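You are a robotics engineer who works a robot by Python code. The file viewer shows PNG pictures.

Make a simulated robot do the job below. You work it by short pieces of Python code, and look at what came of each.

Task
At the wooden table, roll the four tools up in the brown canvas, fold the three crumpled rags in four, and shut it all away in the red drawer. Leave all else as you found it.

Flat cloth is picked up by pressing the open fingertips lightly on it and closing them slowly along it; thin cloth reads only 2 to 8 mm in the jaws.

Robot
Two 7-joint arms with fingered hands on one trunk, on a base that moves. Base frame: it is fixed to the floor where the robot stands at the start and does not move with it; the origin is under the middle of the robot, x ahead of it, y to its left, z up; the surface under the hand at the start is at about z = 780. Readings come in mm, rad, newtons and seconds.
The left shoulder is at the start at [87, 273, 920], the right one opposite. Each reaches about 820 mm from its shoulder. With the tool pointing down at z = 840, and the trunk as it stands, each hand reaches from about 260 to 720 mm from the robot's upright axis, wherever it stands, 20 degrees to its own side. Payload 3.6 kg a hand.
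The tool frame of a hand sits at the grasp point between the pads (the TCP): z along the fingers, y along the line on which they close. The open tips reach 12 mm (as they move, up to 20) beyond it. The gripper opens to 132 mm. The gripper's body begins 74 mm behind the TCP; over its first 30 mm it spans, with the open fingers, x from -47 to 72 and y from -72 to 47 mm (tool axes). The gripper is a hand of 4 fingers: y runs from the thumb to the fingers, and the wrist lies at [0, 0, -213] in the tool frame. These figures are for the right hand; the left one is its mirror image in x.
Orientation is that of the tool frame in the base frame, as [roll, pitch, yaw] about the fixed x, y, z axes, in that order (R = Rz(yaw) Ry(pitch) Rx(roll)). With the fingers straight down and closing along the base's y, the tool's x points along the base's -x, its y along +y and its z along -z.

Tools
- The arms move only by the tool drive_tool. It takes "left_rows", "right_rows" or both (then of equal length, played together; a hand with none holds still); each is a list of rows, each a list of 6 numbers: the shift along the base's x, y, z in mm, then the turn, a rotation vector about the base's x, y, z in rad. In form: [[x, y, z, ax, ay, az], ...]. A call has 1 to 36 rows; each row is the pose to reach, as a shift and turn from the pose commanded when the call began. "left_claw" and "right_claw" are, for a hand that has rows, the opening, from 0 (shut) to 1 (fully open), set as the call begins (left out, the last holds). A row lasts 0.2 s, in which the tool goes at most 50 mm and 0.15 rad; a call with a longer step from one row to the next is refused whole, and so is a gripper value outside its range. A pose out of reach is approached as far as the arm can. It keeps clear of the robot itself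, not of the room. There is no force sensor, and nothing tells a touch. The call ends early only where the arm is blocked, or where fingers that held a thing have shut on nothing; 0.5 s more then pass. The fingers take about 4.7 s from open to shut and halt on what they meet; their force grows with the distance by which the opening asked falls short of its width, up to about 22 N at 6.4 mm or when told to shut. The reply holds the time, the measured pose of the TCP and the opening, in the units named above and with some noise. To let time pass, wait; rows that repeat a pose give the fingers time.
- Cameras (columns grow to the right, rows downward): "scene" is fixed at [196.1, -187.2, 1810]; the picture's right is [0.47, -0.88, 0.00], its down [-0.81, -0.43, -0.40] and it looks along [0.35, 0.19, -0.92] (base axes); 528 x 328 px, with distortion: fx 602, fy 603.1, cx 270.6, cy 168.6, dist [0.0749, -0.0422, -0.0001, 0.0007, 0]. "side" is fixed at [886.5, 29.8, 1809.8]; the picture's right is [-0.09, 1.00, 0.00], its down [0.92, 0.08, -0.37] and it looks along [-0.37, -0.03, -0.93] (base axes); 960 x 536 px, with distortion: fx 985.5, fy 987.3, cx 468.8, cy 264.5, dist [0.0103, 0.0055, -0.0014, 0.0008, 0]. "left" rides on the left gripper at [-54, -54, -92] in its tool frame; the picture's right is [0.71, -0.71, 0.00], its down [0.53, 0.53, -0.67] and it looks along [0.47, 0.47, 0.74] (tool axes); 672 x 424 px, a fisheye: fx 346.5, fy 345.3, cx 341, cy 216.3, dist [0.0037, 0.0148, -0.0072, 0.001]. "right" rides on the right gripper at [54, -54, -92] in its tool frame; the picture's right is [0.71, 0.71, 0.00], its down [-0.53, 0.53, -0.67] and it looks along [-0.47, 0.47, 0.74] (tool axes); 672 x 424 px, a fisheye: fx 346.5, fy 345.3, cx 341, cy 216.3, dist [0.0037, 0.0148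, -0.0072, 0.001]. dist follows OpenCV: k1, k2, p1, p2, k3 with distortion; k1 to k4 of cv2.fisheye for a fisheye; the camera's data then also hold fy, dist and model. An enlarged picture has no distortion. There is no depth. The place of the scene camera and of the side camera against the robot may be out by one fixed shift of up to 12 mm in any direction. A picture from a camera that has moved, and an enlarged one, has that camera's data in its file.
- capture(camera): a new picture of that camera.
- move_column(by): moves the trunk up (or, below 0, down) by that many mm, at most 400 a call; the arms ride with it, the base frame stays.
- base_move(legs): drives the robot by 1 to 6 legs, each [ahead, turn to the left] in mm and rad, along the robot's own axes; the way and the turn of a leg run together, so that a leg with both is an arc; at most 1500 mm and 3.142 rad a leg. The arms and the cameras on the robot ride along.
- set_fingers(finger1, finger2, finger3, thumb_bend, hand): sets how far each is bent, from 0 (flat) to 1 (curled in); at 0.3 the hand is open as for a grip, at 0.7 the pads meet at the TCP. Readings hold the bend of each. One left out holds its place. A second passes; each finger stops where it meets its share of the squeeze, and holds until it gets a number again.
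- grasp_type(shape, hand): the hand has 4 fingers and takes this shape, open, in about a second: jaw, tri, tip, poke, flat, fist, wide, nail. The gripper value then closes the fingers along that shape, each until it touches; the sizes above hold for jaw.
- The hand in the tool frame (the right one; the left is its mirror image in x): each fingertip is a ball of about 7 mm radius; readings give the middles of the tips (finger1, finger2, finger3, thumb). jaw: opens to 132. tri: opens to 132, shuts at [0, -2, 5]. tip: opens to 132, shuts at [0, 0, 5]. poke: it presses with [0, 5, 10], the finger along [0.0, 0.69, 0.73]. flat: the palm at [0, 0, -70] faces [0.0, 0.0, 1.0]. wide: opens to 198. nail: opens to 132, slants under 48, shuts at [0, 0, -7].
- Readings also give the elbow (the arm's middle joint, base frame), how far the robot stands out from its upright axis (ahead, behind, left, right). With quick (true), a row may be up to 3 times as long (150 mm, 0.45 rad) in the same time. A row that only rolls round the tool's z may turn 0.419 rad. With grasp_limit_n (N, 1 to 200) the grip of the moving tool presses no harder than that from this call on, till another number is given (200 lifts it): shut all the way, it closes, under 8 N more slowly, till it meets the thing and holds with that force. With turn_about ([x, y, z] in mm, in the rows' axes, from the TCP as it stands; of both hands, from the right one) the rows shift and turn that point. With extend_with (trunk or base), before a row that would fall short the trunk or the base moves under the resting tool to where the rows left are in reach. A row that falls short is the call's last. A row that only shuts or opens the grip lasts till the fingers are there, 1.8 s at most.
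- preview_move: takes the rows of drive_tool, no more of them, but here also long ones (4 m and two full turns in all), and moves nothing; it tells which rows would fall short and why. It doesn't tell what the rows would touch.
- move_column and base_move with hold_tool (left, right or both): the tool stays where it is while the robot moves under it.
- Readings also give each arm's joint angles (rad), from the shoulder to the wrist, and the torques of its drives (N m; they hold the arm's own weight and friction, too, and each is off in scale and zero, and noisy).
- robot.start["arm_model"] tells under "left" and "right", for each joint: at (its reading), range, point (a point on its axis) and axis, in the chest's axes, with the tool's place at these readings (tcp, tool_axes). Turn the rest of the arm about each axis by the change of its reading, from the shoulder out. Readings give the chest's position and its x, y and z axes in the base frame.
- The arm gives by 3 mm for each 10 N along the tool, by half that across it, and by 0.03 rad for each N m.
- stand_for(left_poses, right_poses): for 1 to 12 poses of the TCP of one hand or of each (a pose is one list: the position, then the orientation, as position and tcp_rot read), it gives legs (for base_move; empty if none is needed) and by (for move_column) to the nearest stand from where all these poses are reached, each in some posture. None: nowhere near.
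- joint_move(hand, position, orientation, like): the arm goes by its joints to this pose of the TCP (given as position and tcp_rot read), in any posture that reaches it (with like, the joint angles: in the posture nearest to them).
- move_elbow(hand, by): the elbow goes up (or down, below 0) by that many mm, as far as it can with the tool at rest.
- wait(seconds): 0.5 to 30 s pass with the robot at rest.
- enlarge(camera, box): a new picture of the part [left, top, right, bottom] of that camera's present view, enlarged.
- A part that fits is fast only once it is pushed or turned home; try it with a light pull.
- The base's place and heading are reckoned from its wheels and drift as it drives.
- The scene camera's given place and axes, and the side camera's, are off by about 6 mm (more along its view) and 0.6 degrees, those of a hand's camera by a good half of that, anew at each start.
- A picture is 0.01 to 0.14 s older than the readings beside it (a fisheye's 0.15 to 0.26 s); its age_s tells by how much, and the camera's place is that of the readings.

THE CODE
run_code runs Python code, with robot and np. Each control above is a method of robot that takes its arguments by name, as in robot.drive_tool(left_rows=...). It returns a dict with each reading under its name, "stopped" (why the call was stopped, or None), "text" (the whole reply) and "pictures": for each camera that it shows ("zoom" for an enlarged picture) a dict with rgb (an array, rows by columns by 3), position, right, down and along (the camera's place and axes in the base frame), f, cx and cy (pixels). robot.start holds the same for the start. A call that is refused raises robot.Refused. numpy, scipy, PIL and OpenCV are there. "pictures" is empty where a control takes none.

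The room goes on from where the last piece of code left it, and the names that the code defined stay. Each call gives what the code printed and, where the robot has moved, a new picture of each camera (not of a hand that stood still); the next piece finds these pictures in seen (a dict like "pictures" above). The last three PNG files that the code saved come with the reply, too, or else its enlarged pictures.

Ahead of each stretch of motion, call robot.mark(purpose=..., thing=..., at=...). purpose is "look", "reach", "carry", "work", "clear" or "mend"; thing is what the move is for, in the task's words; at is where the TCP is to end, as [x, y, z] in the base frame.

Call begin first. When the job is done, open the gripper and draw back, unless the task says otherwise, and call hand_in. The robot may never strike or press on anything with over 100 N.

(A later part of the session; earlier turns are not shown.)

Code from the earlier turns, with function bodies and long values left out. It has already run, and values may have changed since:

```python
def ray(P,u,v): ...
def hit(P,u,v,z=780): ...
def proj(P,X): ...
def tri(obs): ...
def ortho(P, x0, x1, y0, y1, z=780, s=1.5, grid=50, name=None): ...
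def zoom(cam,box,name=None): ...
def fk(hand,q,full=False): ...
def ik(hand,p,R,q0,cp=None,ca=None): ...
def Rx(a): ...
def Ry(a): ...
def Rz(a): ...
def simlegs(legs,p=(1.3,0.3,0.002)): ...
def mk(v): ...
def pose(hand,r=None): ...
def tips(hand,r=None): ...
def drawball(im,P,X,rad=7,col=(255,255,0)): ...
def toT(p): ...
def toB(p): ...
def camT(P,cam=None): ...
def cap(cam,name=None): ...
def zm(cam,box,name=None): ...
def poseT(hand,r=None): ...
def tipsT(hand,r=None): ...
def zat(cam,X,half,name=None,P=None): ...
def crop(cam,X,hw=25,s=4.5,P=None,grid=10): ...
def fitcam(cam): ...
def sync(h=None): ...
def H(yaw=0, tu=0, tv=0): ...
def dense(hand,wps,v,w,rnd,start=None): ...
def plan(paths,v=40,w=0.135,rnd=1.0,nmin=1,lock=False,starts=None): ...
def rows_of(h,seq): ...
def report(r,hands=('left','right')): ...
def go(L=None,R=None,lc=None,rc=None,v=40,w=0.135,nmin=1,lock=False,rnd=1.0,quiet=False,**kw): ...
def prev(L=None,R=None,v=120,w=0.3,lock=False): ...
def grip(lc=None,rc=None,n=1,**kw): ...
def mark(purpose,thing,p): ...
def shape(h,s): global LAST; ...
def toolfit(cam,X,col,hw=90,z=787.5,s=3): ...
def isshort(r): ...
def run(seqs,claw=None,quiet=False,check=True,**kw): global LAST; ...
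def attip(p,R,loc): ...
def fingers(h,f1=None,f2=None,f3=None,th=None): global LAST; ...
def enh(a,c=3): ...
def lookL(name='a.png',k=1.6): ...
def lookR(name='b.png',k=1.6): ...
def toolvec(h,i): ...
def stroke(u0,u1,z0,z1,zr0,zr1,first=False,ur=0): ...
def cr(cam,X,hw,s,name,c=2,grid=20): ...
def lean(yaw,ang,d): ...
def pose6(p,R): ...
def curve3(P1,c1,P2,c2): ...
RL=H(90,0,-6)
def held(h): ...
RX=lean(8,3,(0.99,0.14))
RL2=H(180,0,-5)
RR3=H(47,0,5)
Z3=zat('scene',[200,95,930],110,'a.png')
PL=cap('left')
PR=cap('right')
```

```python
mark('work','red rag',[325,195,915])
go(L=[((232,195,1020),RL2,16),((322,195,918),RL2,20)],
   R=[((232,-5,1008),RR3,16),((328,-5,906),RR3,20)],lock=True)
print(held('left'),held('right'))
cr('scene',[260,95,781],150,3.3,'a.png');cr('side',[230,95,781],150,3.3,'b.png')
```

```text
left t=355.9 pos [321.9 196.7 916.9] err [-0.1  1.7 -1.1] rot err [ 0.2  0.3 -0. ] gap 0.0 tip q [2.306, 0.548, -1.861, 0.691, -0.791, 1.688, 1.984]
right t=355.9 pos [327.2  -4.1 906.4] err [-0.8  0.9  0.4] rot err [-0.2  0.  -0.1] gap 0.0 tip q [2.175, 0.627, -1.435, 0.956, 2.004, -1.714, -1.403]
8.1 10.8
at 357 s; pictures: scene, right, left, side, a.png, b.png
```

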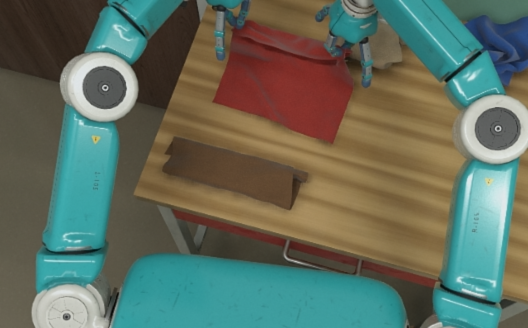

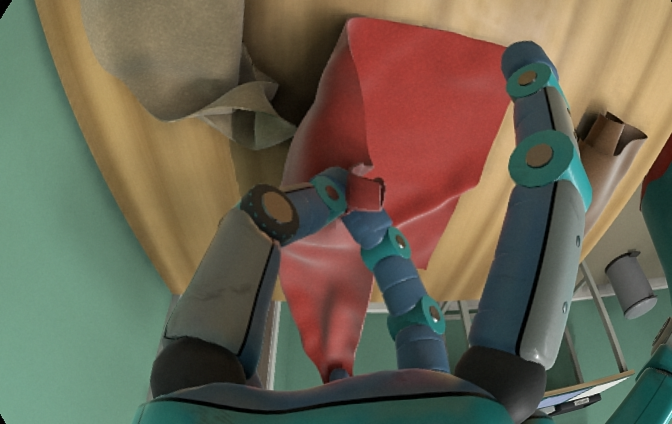

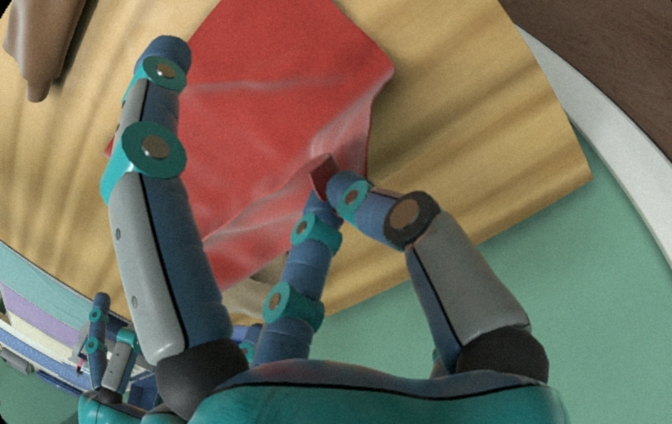

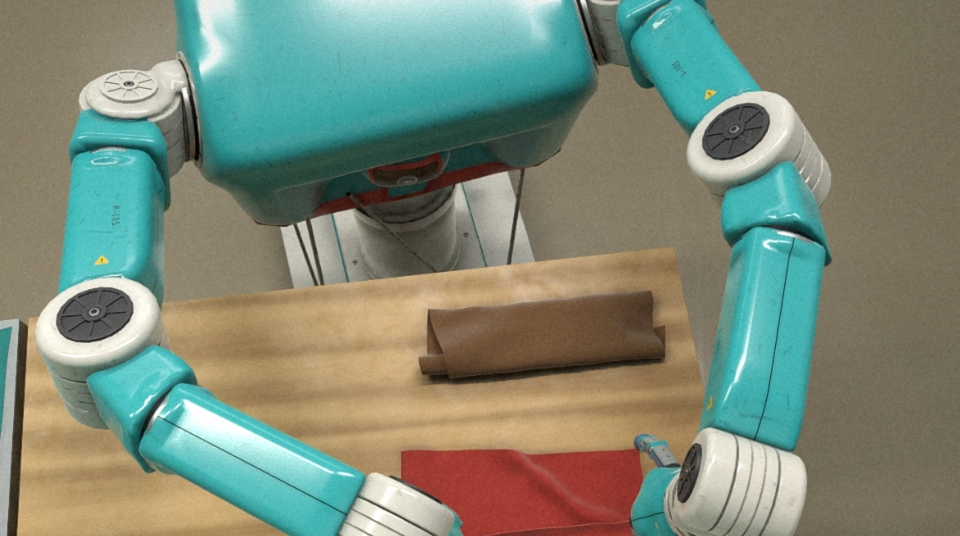

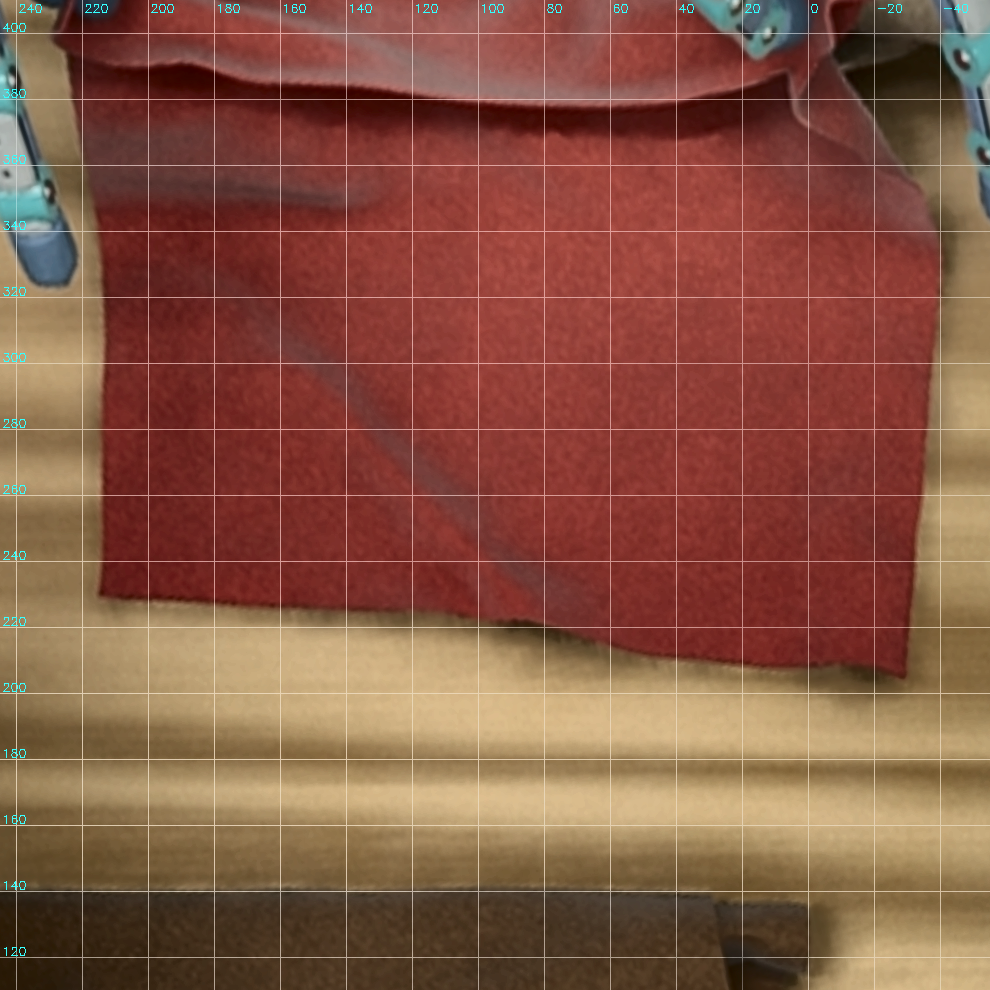

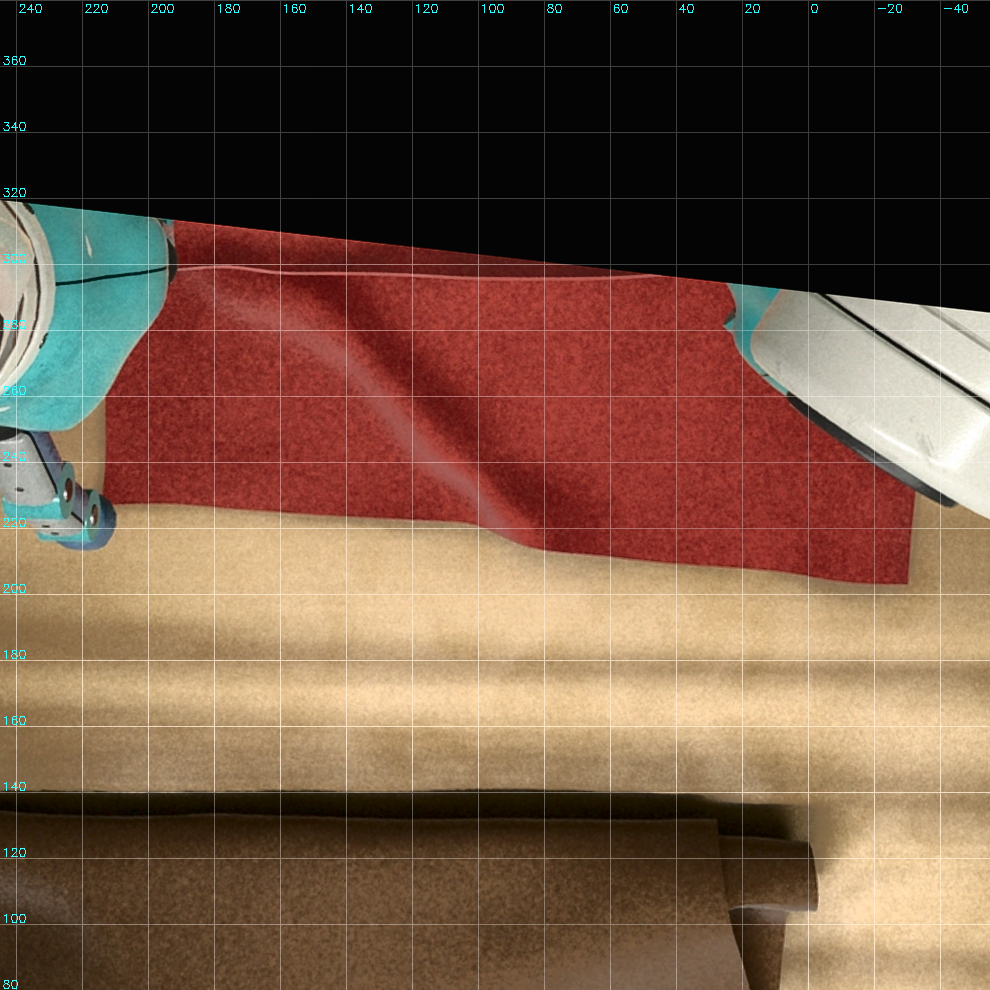

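```python
mark('work','red rag',[241,198,806])
RL3=H(174,4,-3);RR4=lean(42,4,(0.72,0.69))
go(L=[((283,197,872),H(177,2,-4),18),((246,198,824),RL3,16),((241,198,806),RL3,8)],
   R=[((275,-3,864),H(45,1,4),18),((226,-2,820),RR4,16),((221,-2,806),RR4,8)],lock=True)
print(held('left'),held('right'))
cr('scene',[270,95,785],150,3.3,'a.png');cr('left',[245,195,781],55,8,'b.png',grid=10);cr('right',[225,-5,781],55,8,'c.png',grid=10)
```

```text
left t=359.2 pos [240.4 198.8 804.9] err [-0.6  0.8 -1.1] rot err [-0.3  0.1  0.1] gap 0.0 tip q [2.356, 0.867, -1.97, 1.599, -0.939, 1.168, 2.267]
right t=359.2 pos [220.4  -1.2 806.2] err [-0.6  0.8  0.2] rot err [0.2 0.5 0.2] gap 0.0 tip q [2.117, 0.799, -1.503, 1.698, 1.932, -1.415, -0.843]
8.1 10.2
at 359 s; pictures: scene, right, left, side, a.png, b.png, c.png
```

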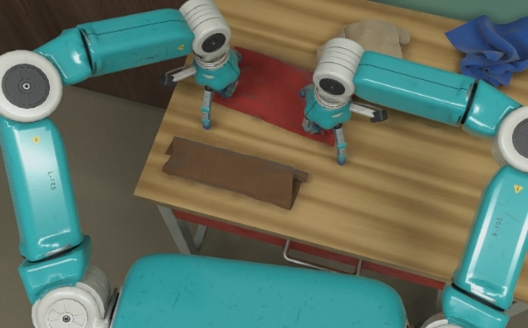

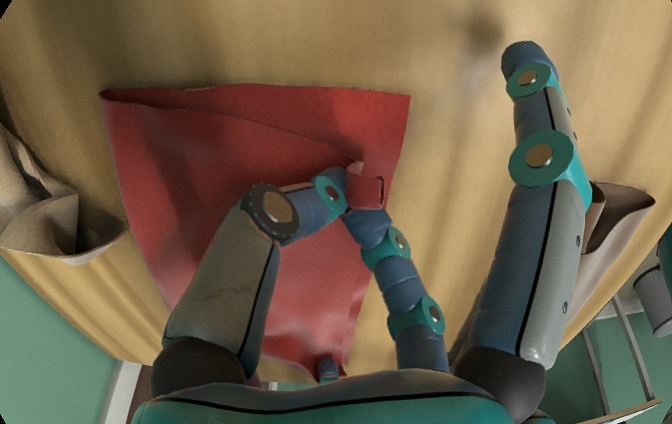

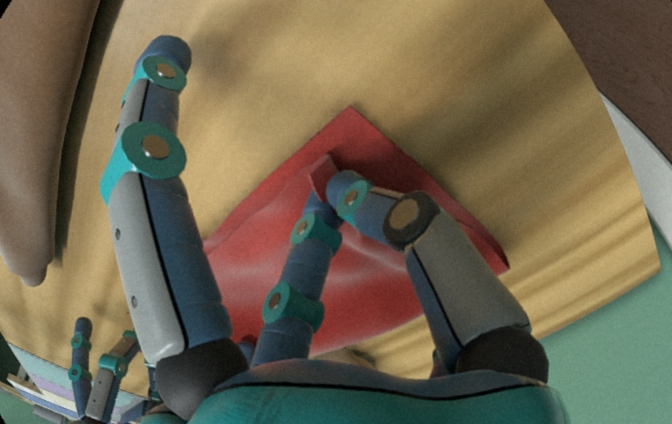

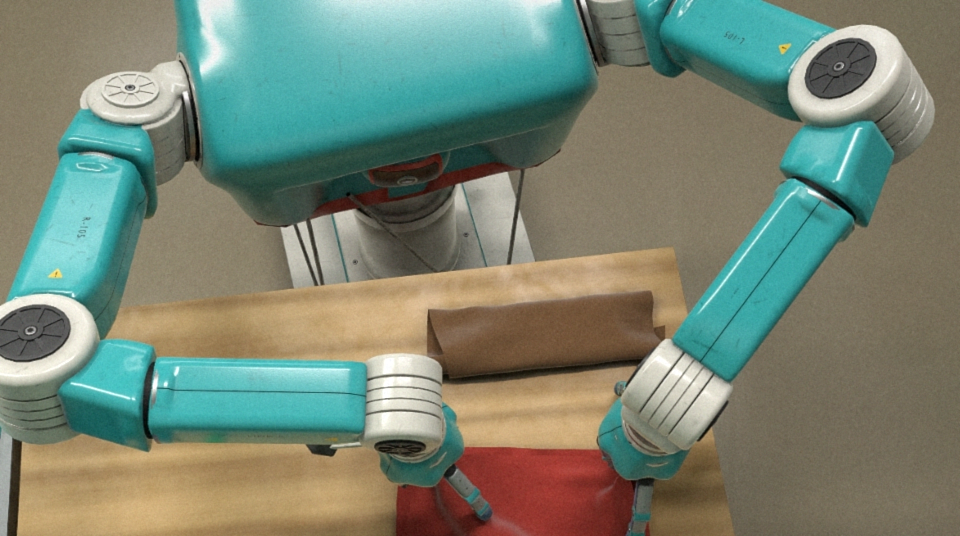

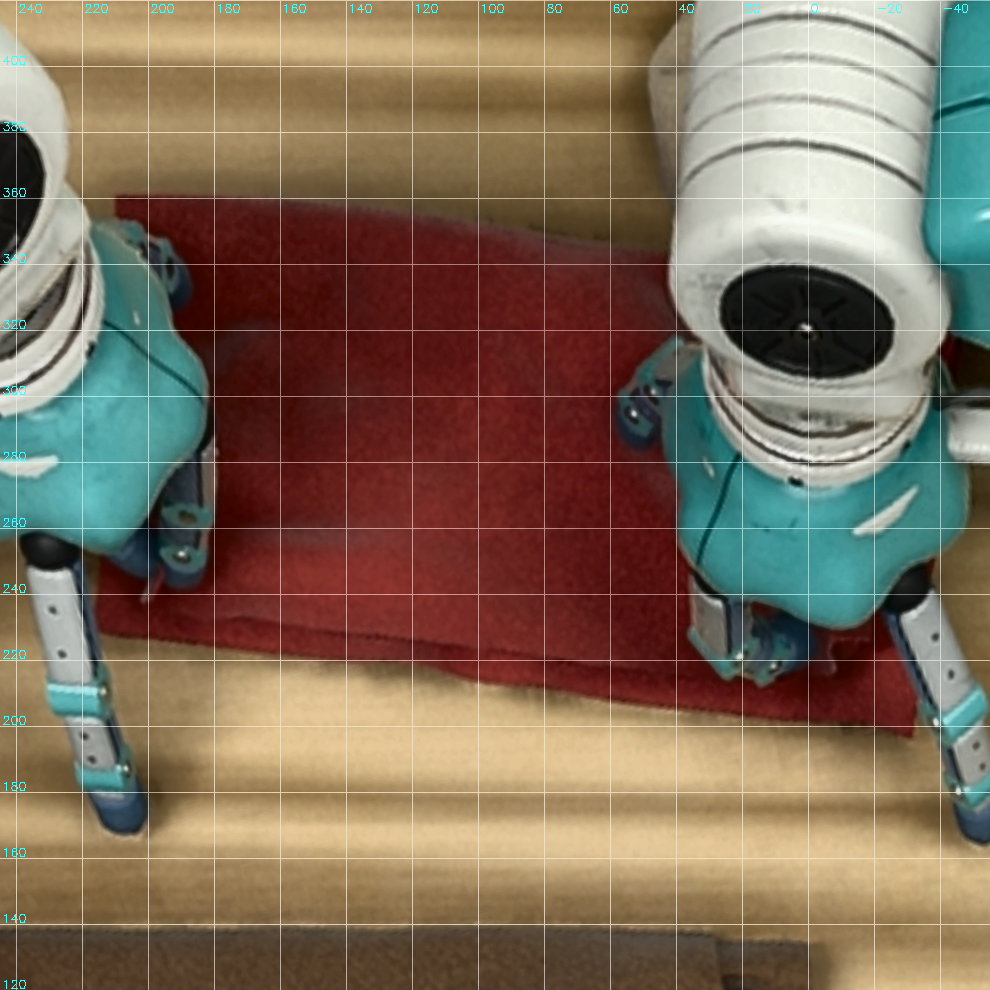

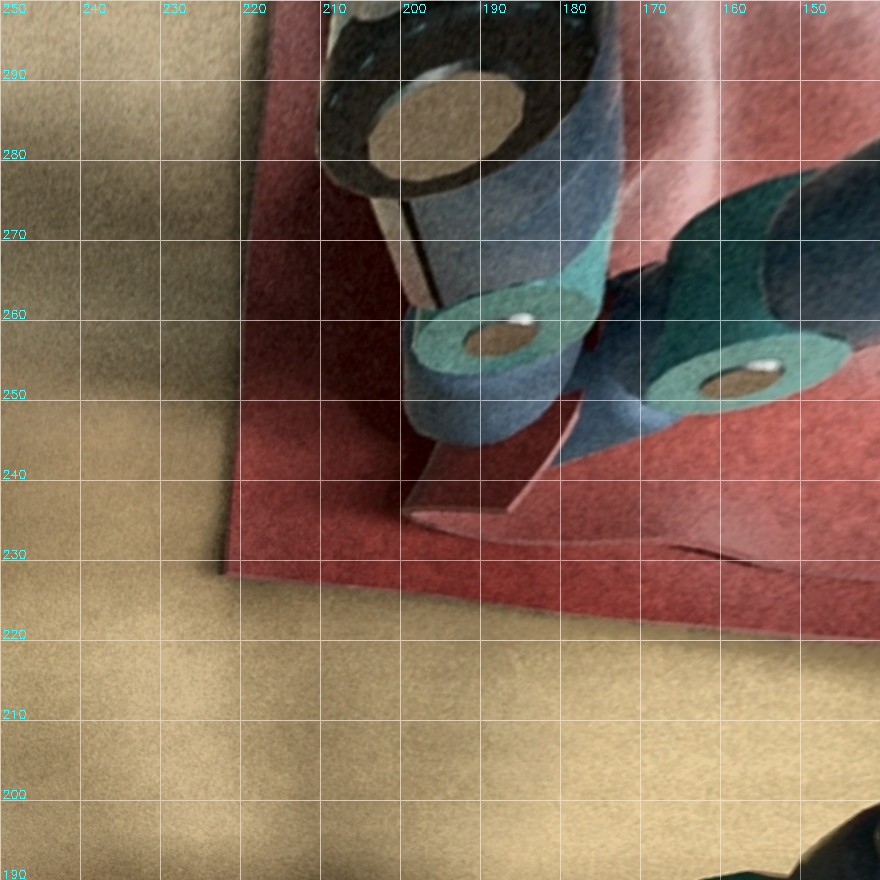

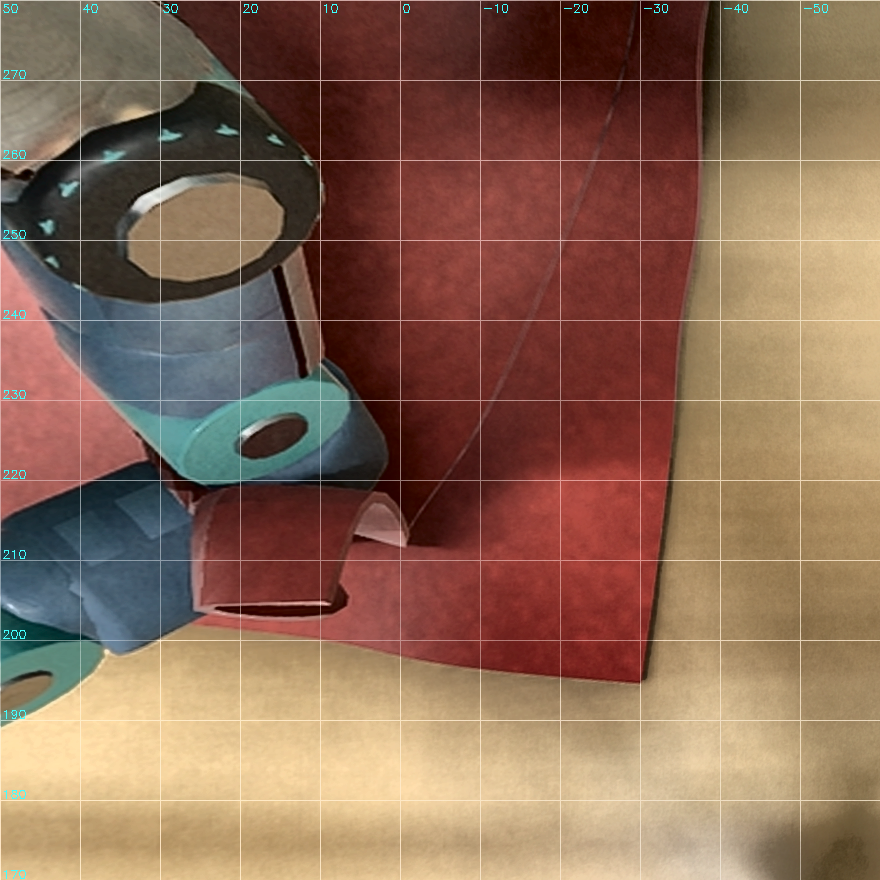

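```python
mark('work','red rag',[238,199,797])
go(L=[((238,199,797),RL3,5)],R=[((217,-2,798),RR4,5)],lock=True,quiet=True)
mark('clear','red rag',[238,216,830])
go(L=[((238,216,799),RL3,2.9)],R=[((215,-4,800),RR4,1)],lc=32,rc=32,nmin=6,lock=False,quiet=True)
go(L=[((238,218,835),RL3,14)],R=[((214,-5,836),RR4,14)],lock=True)
cr('scene',[270,95,785],150,3.3,'a.png');cr('left',[245,195,781],55,8,'b.png',grid=10);cr('right',[225,-5,781],55,8,'c.png',grid=10)
```

```text
left t=362.9 pos [238.3 219.2 834.7] err [ 0.3  1.2 -0.3] rot err [-0.3  0.1  0.1] gap 33.6 tip q [2.388, 0.929, -1.957, 1.585, -0.92, 1.241, 2.22]
right t=362.9 pos [213.4  -4.2 836.1] err [-0.6  0.8  0.1] rot err [ 0.1  0.2 -0.1] gap 32.2 tip q [2.169, 0.82, -1.484, 1.696, 1.981, -1.459, -0.838]
at 363 s; pictures: scene, right, left, side, a.png, b.png, c.png
```

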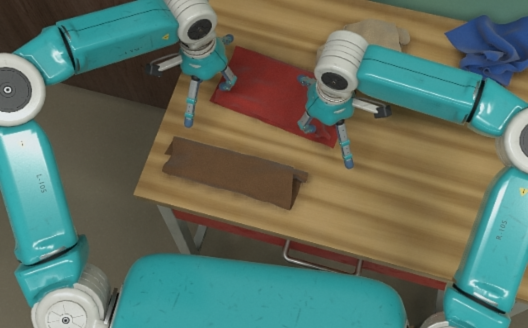

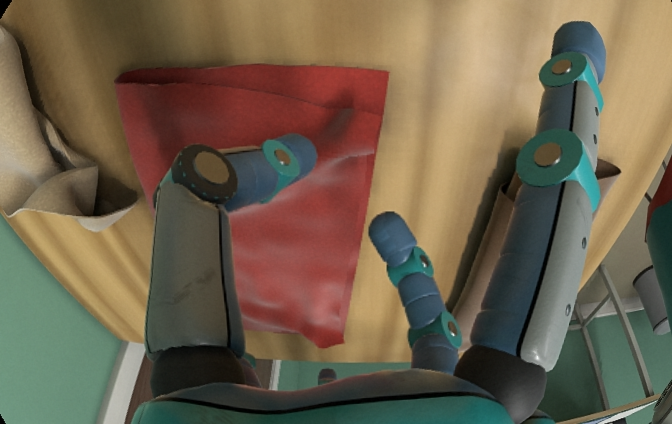

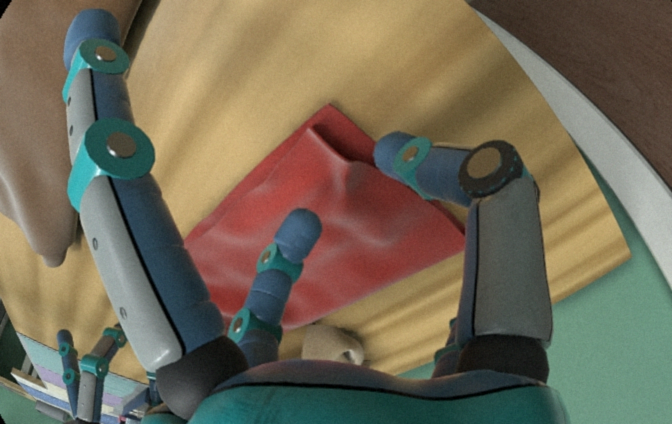

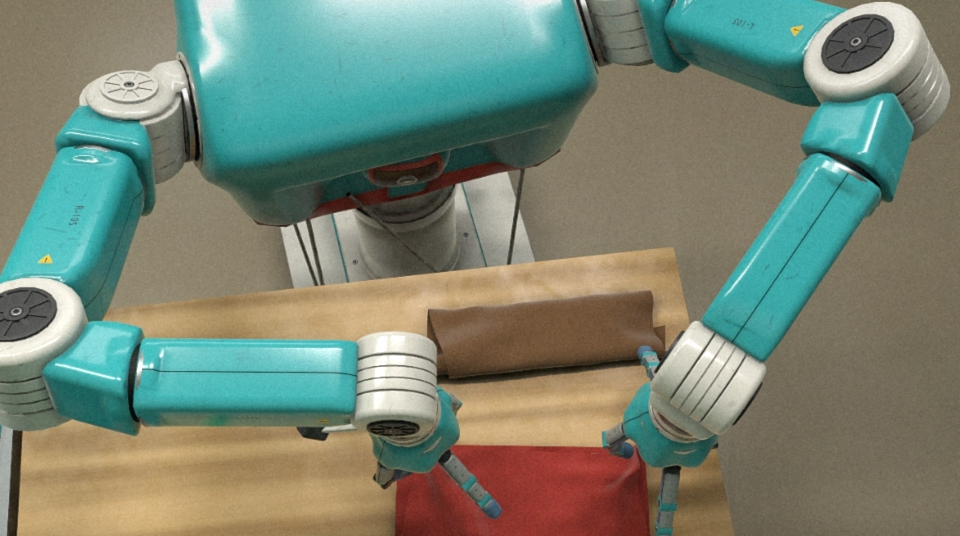

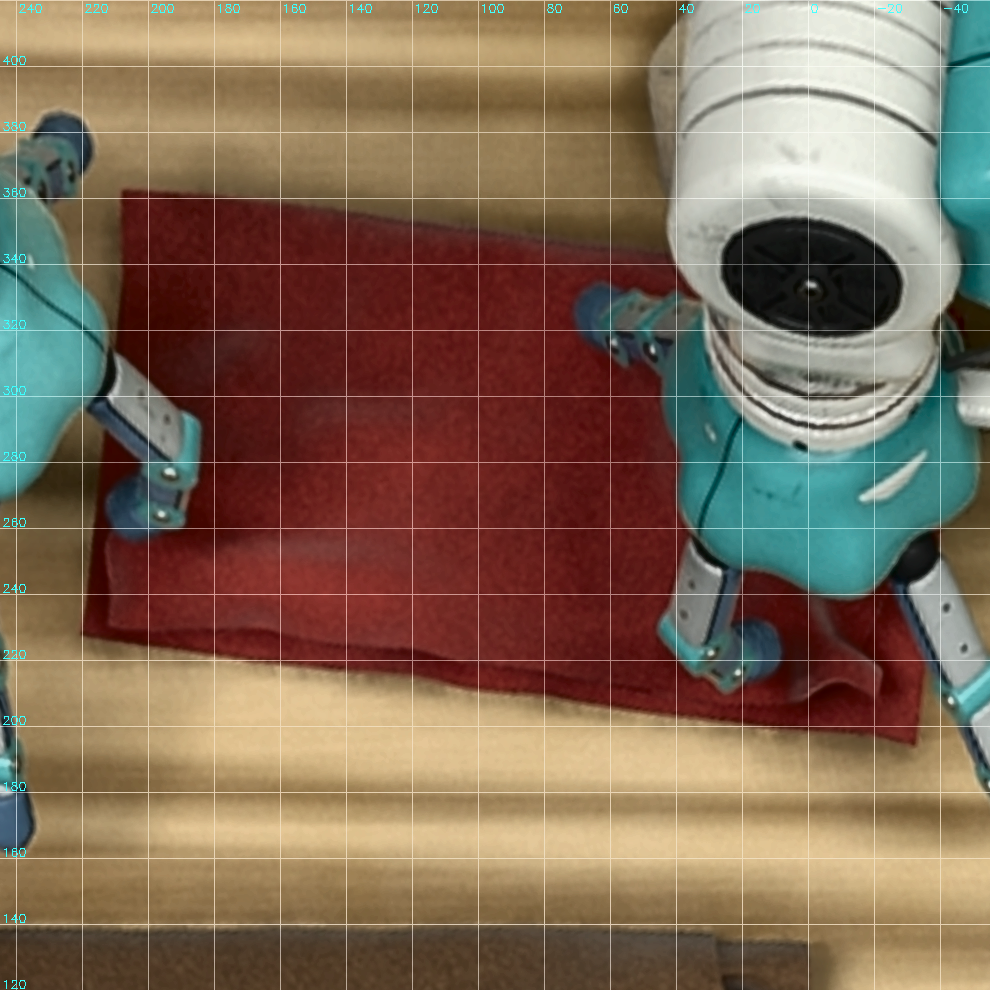

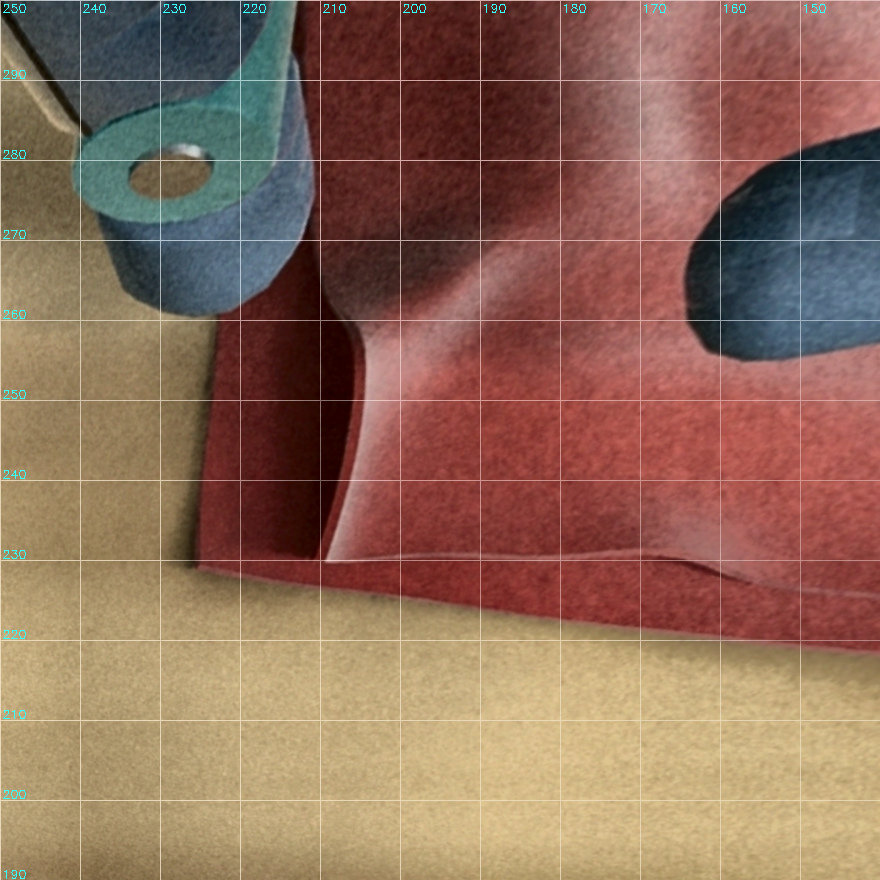

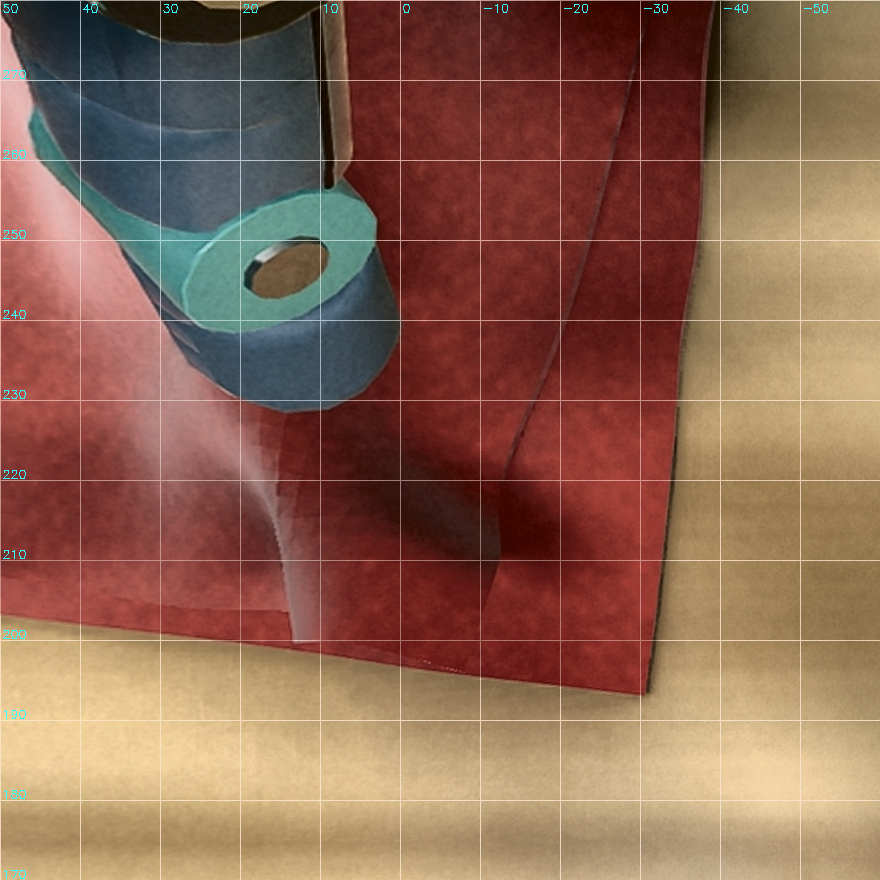

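```python
mark('reach','red rag',[278,90,808])
RM=H(-8,0,0)
go(L=[((250,240,865),H(150,2,-5)),((290,262,905),H(90,0,-10))],
   R=[((245,40,838),H(20,0,2)),((278,89,822),RM,20),attip([278,89,803],RM,[0,0,5])+(10,)],rc=50)
print(tipsT('right'))
cr('scene',[275,90,783],150,3.3,'a.png');cr('left',[275,90,783],150,3.3,'b.png');cr('right',[275,90,783],150,3.3,'c.png')
```

```text
left t=365.6 pos [289.7 262.9 904. ] err [-0.3  0.9 -1. ] rot err [ 0.1  0.1 -0.1] gap 33.6 tip q [2.204, 0.885, -1.641, 1.073, -0.935, 1.632, 0.494]
right t=365.6 pos [277.7  89.7 808. ] err [-0.3  0.7 -0. ] rot err [0.2 0.1 0. ] gap 49.6 tip q [2.166, 0.387, -1.599, 1.011, 2.051, -1.522, -0.251]
[[187.23 102.47 814.08]
 [282.5  120.95 802.01]
 [370.26  76.28 814.21]
 [273.18  58.13 803.09]]
at 366 s; pictures: scene, right, left, side, a.png, b.png, c.png
```

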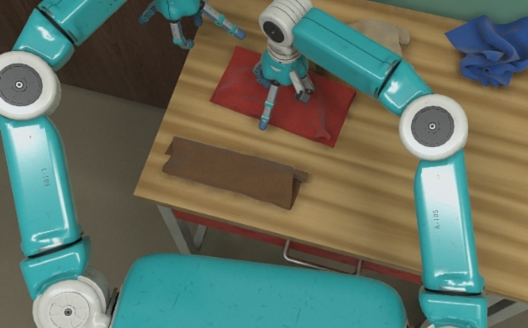

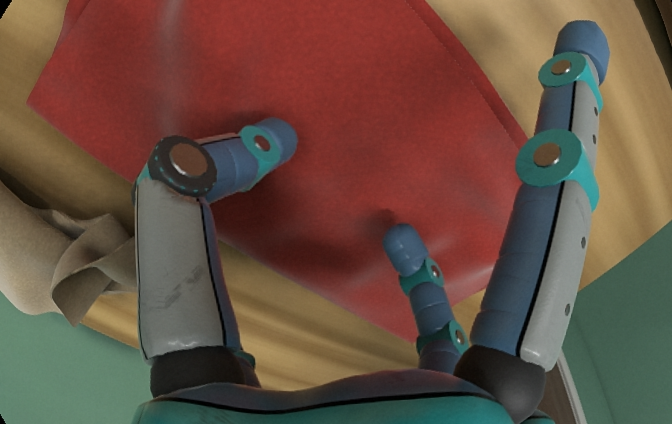

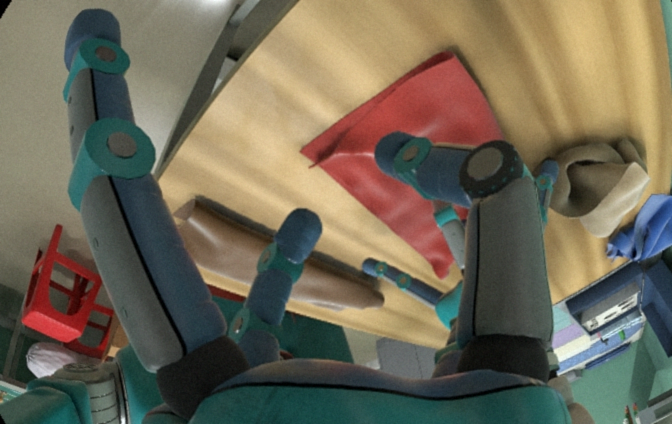

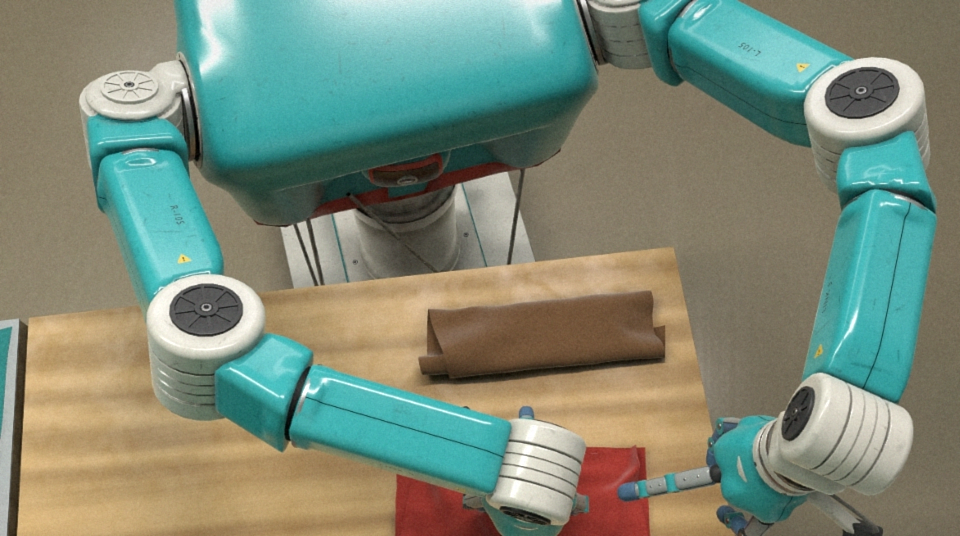

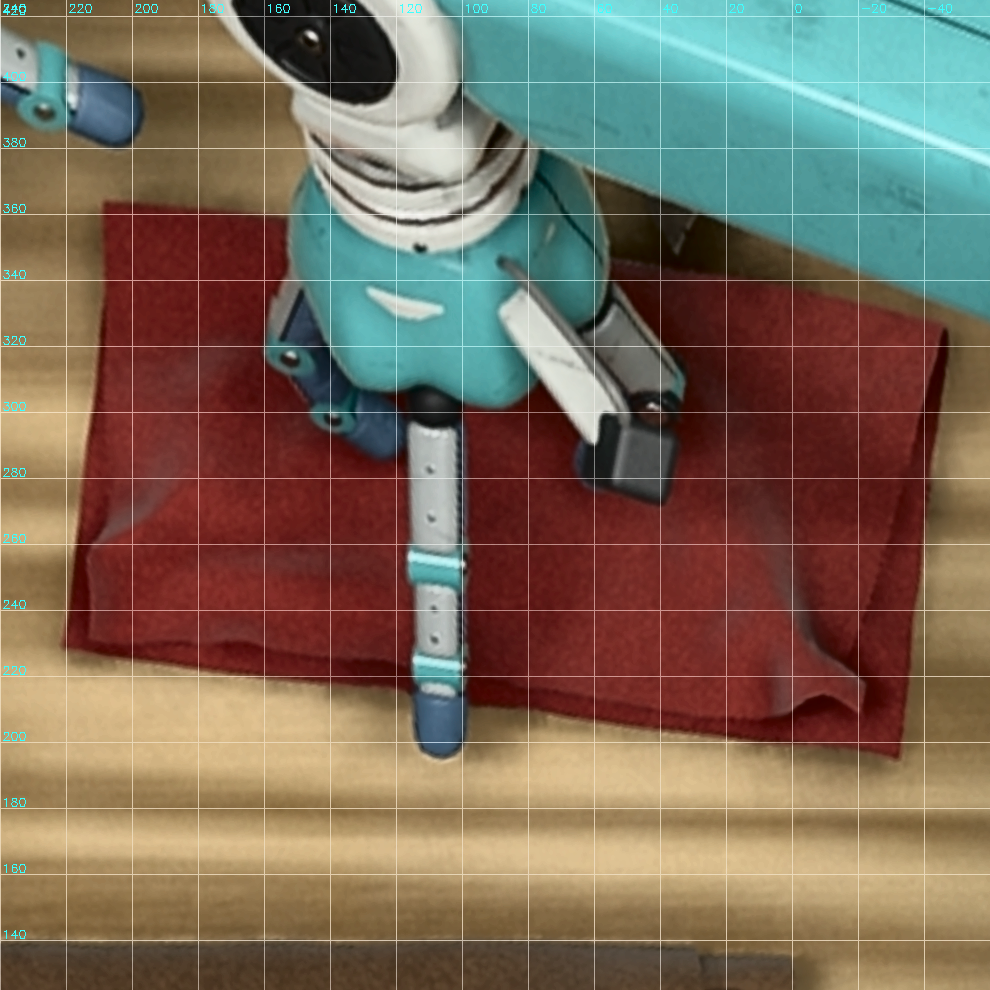

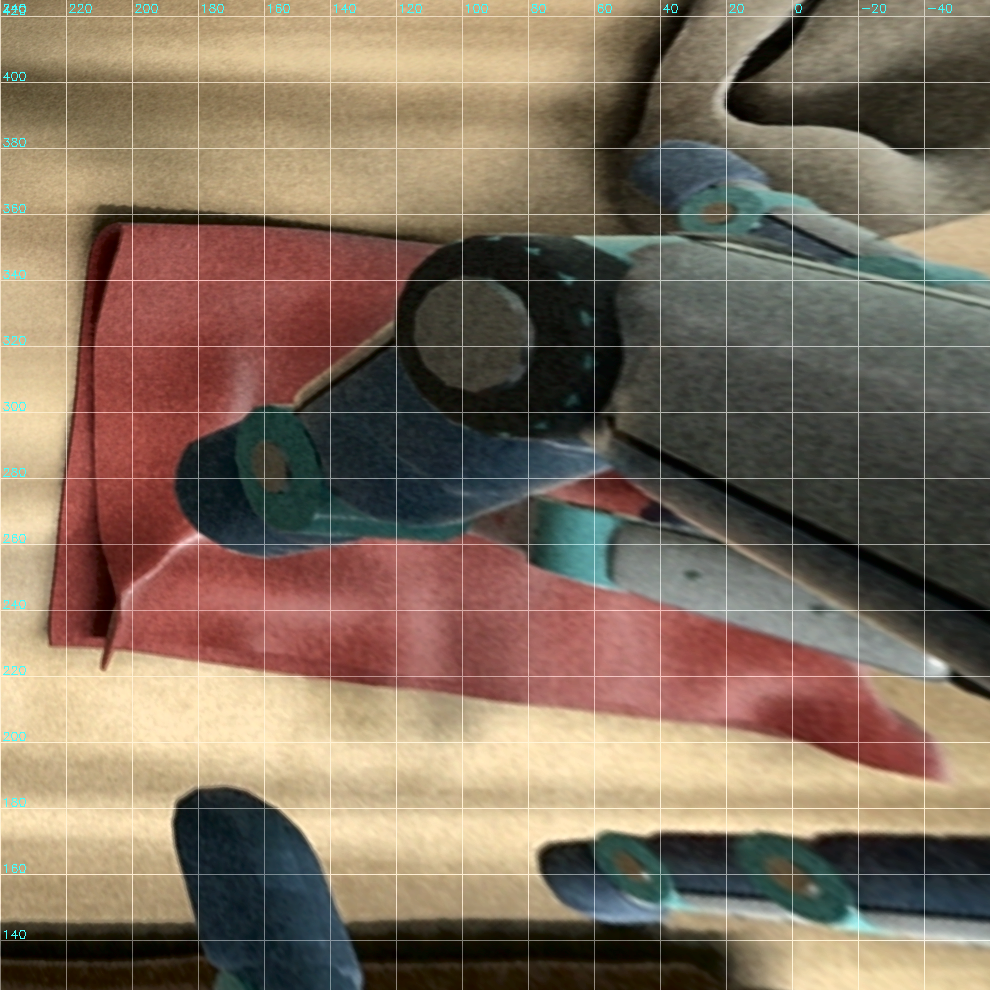

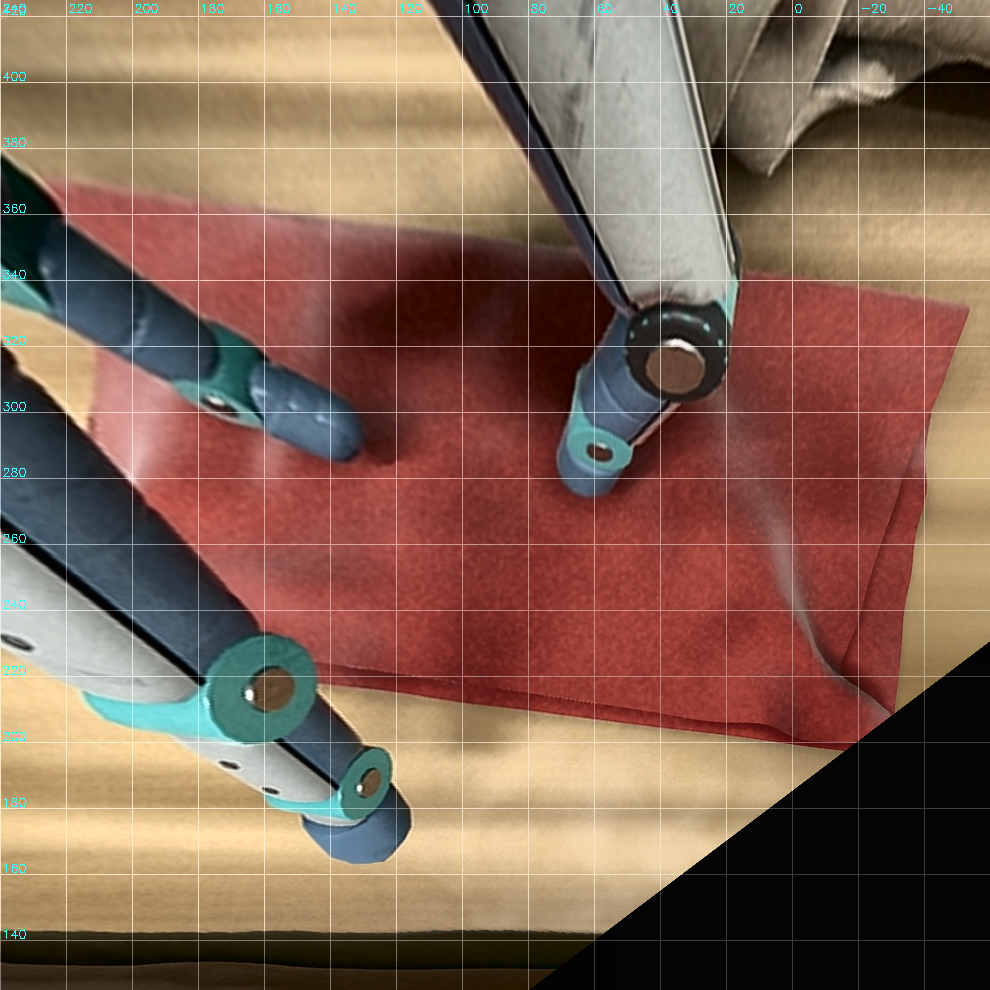

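```python
mark('reach','red rag',[276,88,791])
go(R=[attip([275.5,87.5,786.3],RM,[0,0,5])+(7,)],quiet=True)
grip(rc=0)
print(tipsT('right'),held('right'))
cr('scene',[275,90,790],150,3.3,'a.png');lookR('b.png');lookL('c.png')
```

```text
right t=370.0 pos [274.9  87.6 793.6] err [-0.6  0.1  2.3] rot err [0.2 0.  0.1] gap 0.0 tip q [2.168, 0.401, -1.639, 1.059, 2.068, -1.475, -0.236]
[[190.15  99.42 796.29]
 [275.57  95.83 787.73]
 [360.38  75.5  795.61]
 [273.92  82.53 787.28]] 13.4
at 370 s; pictures: scene, right, side, a.png, b.png, c.png
```

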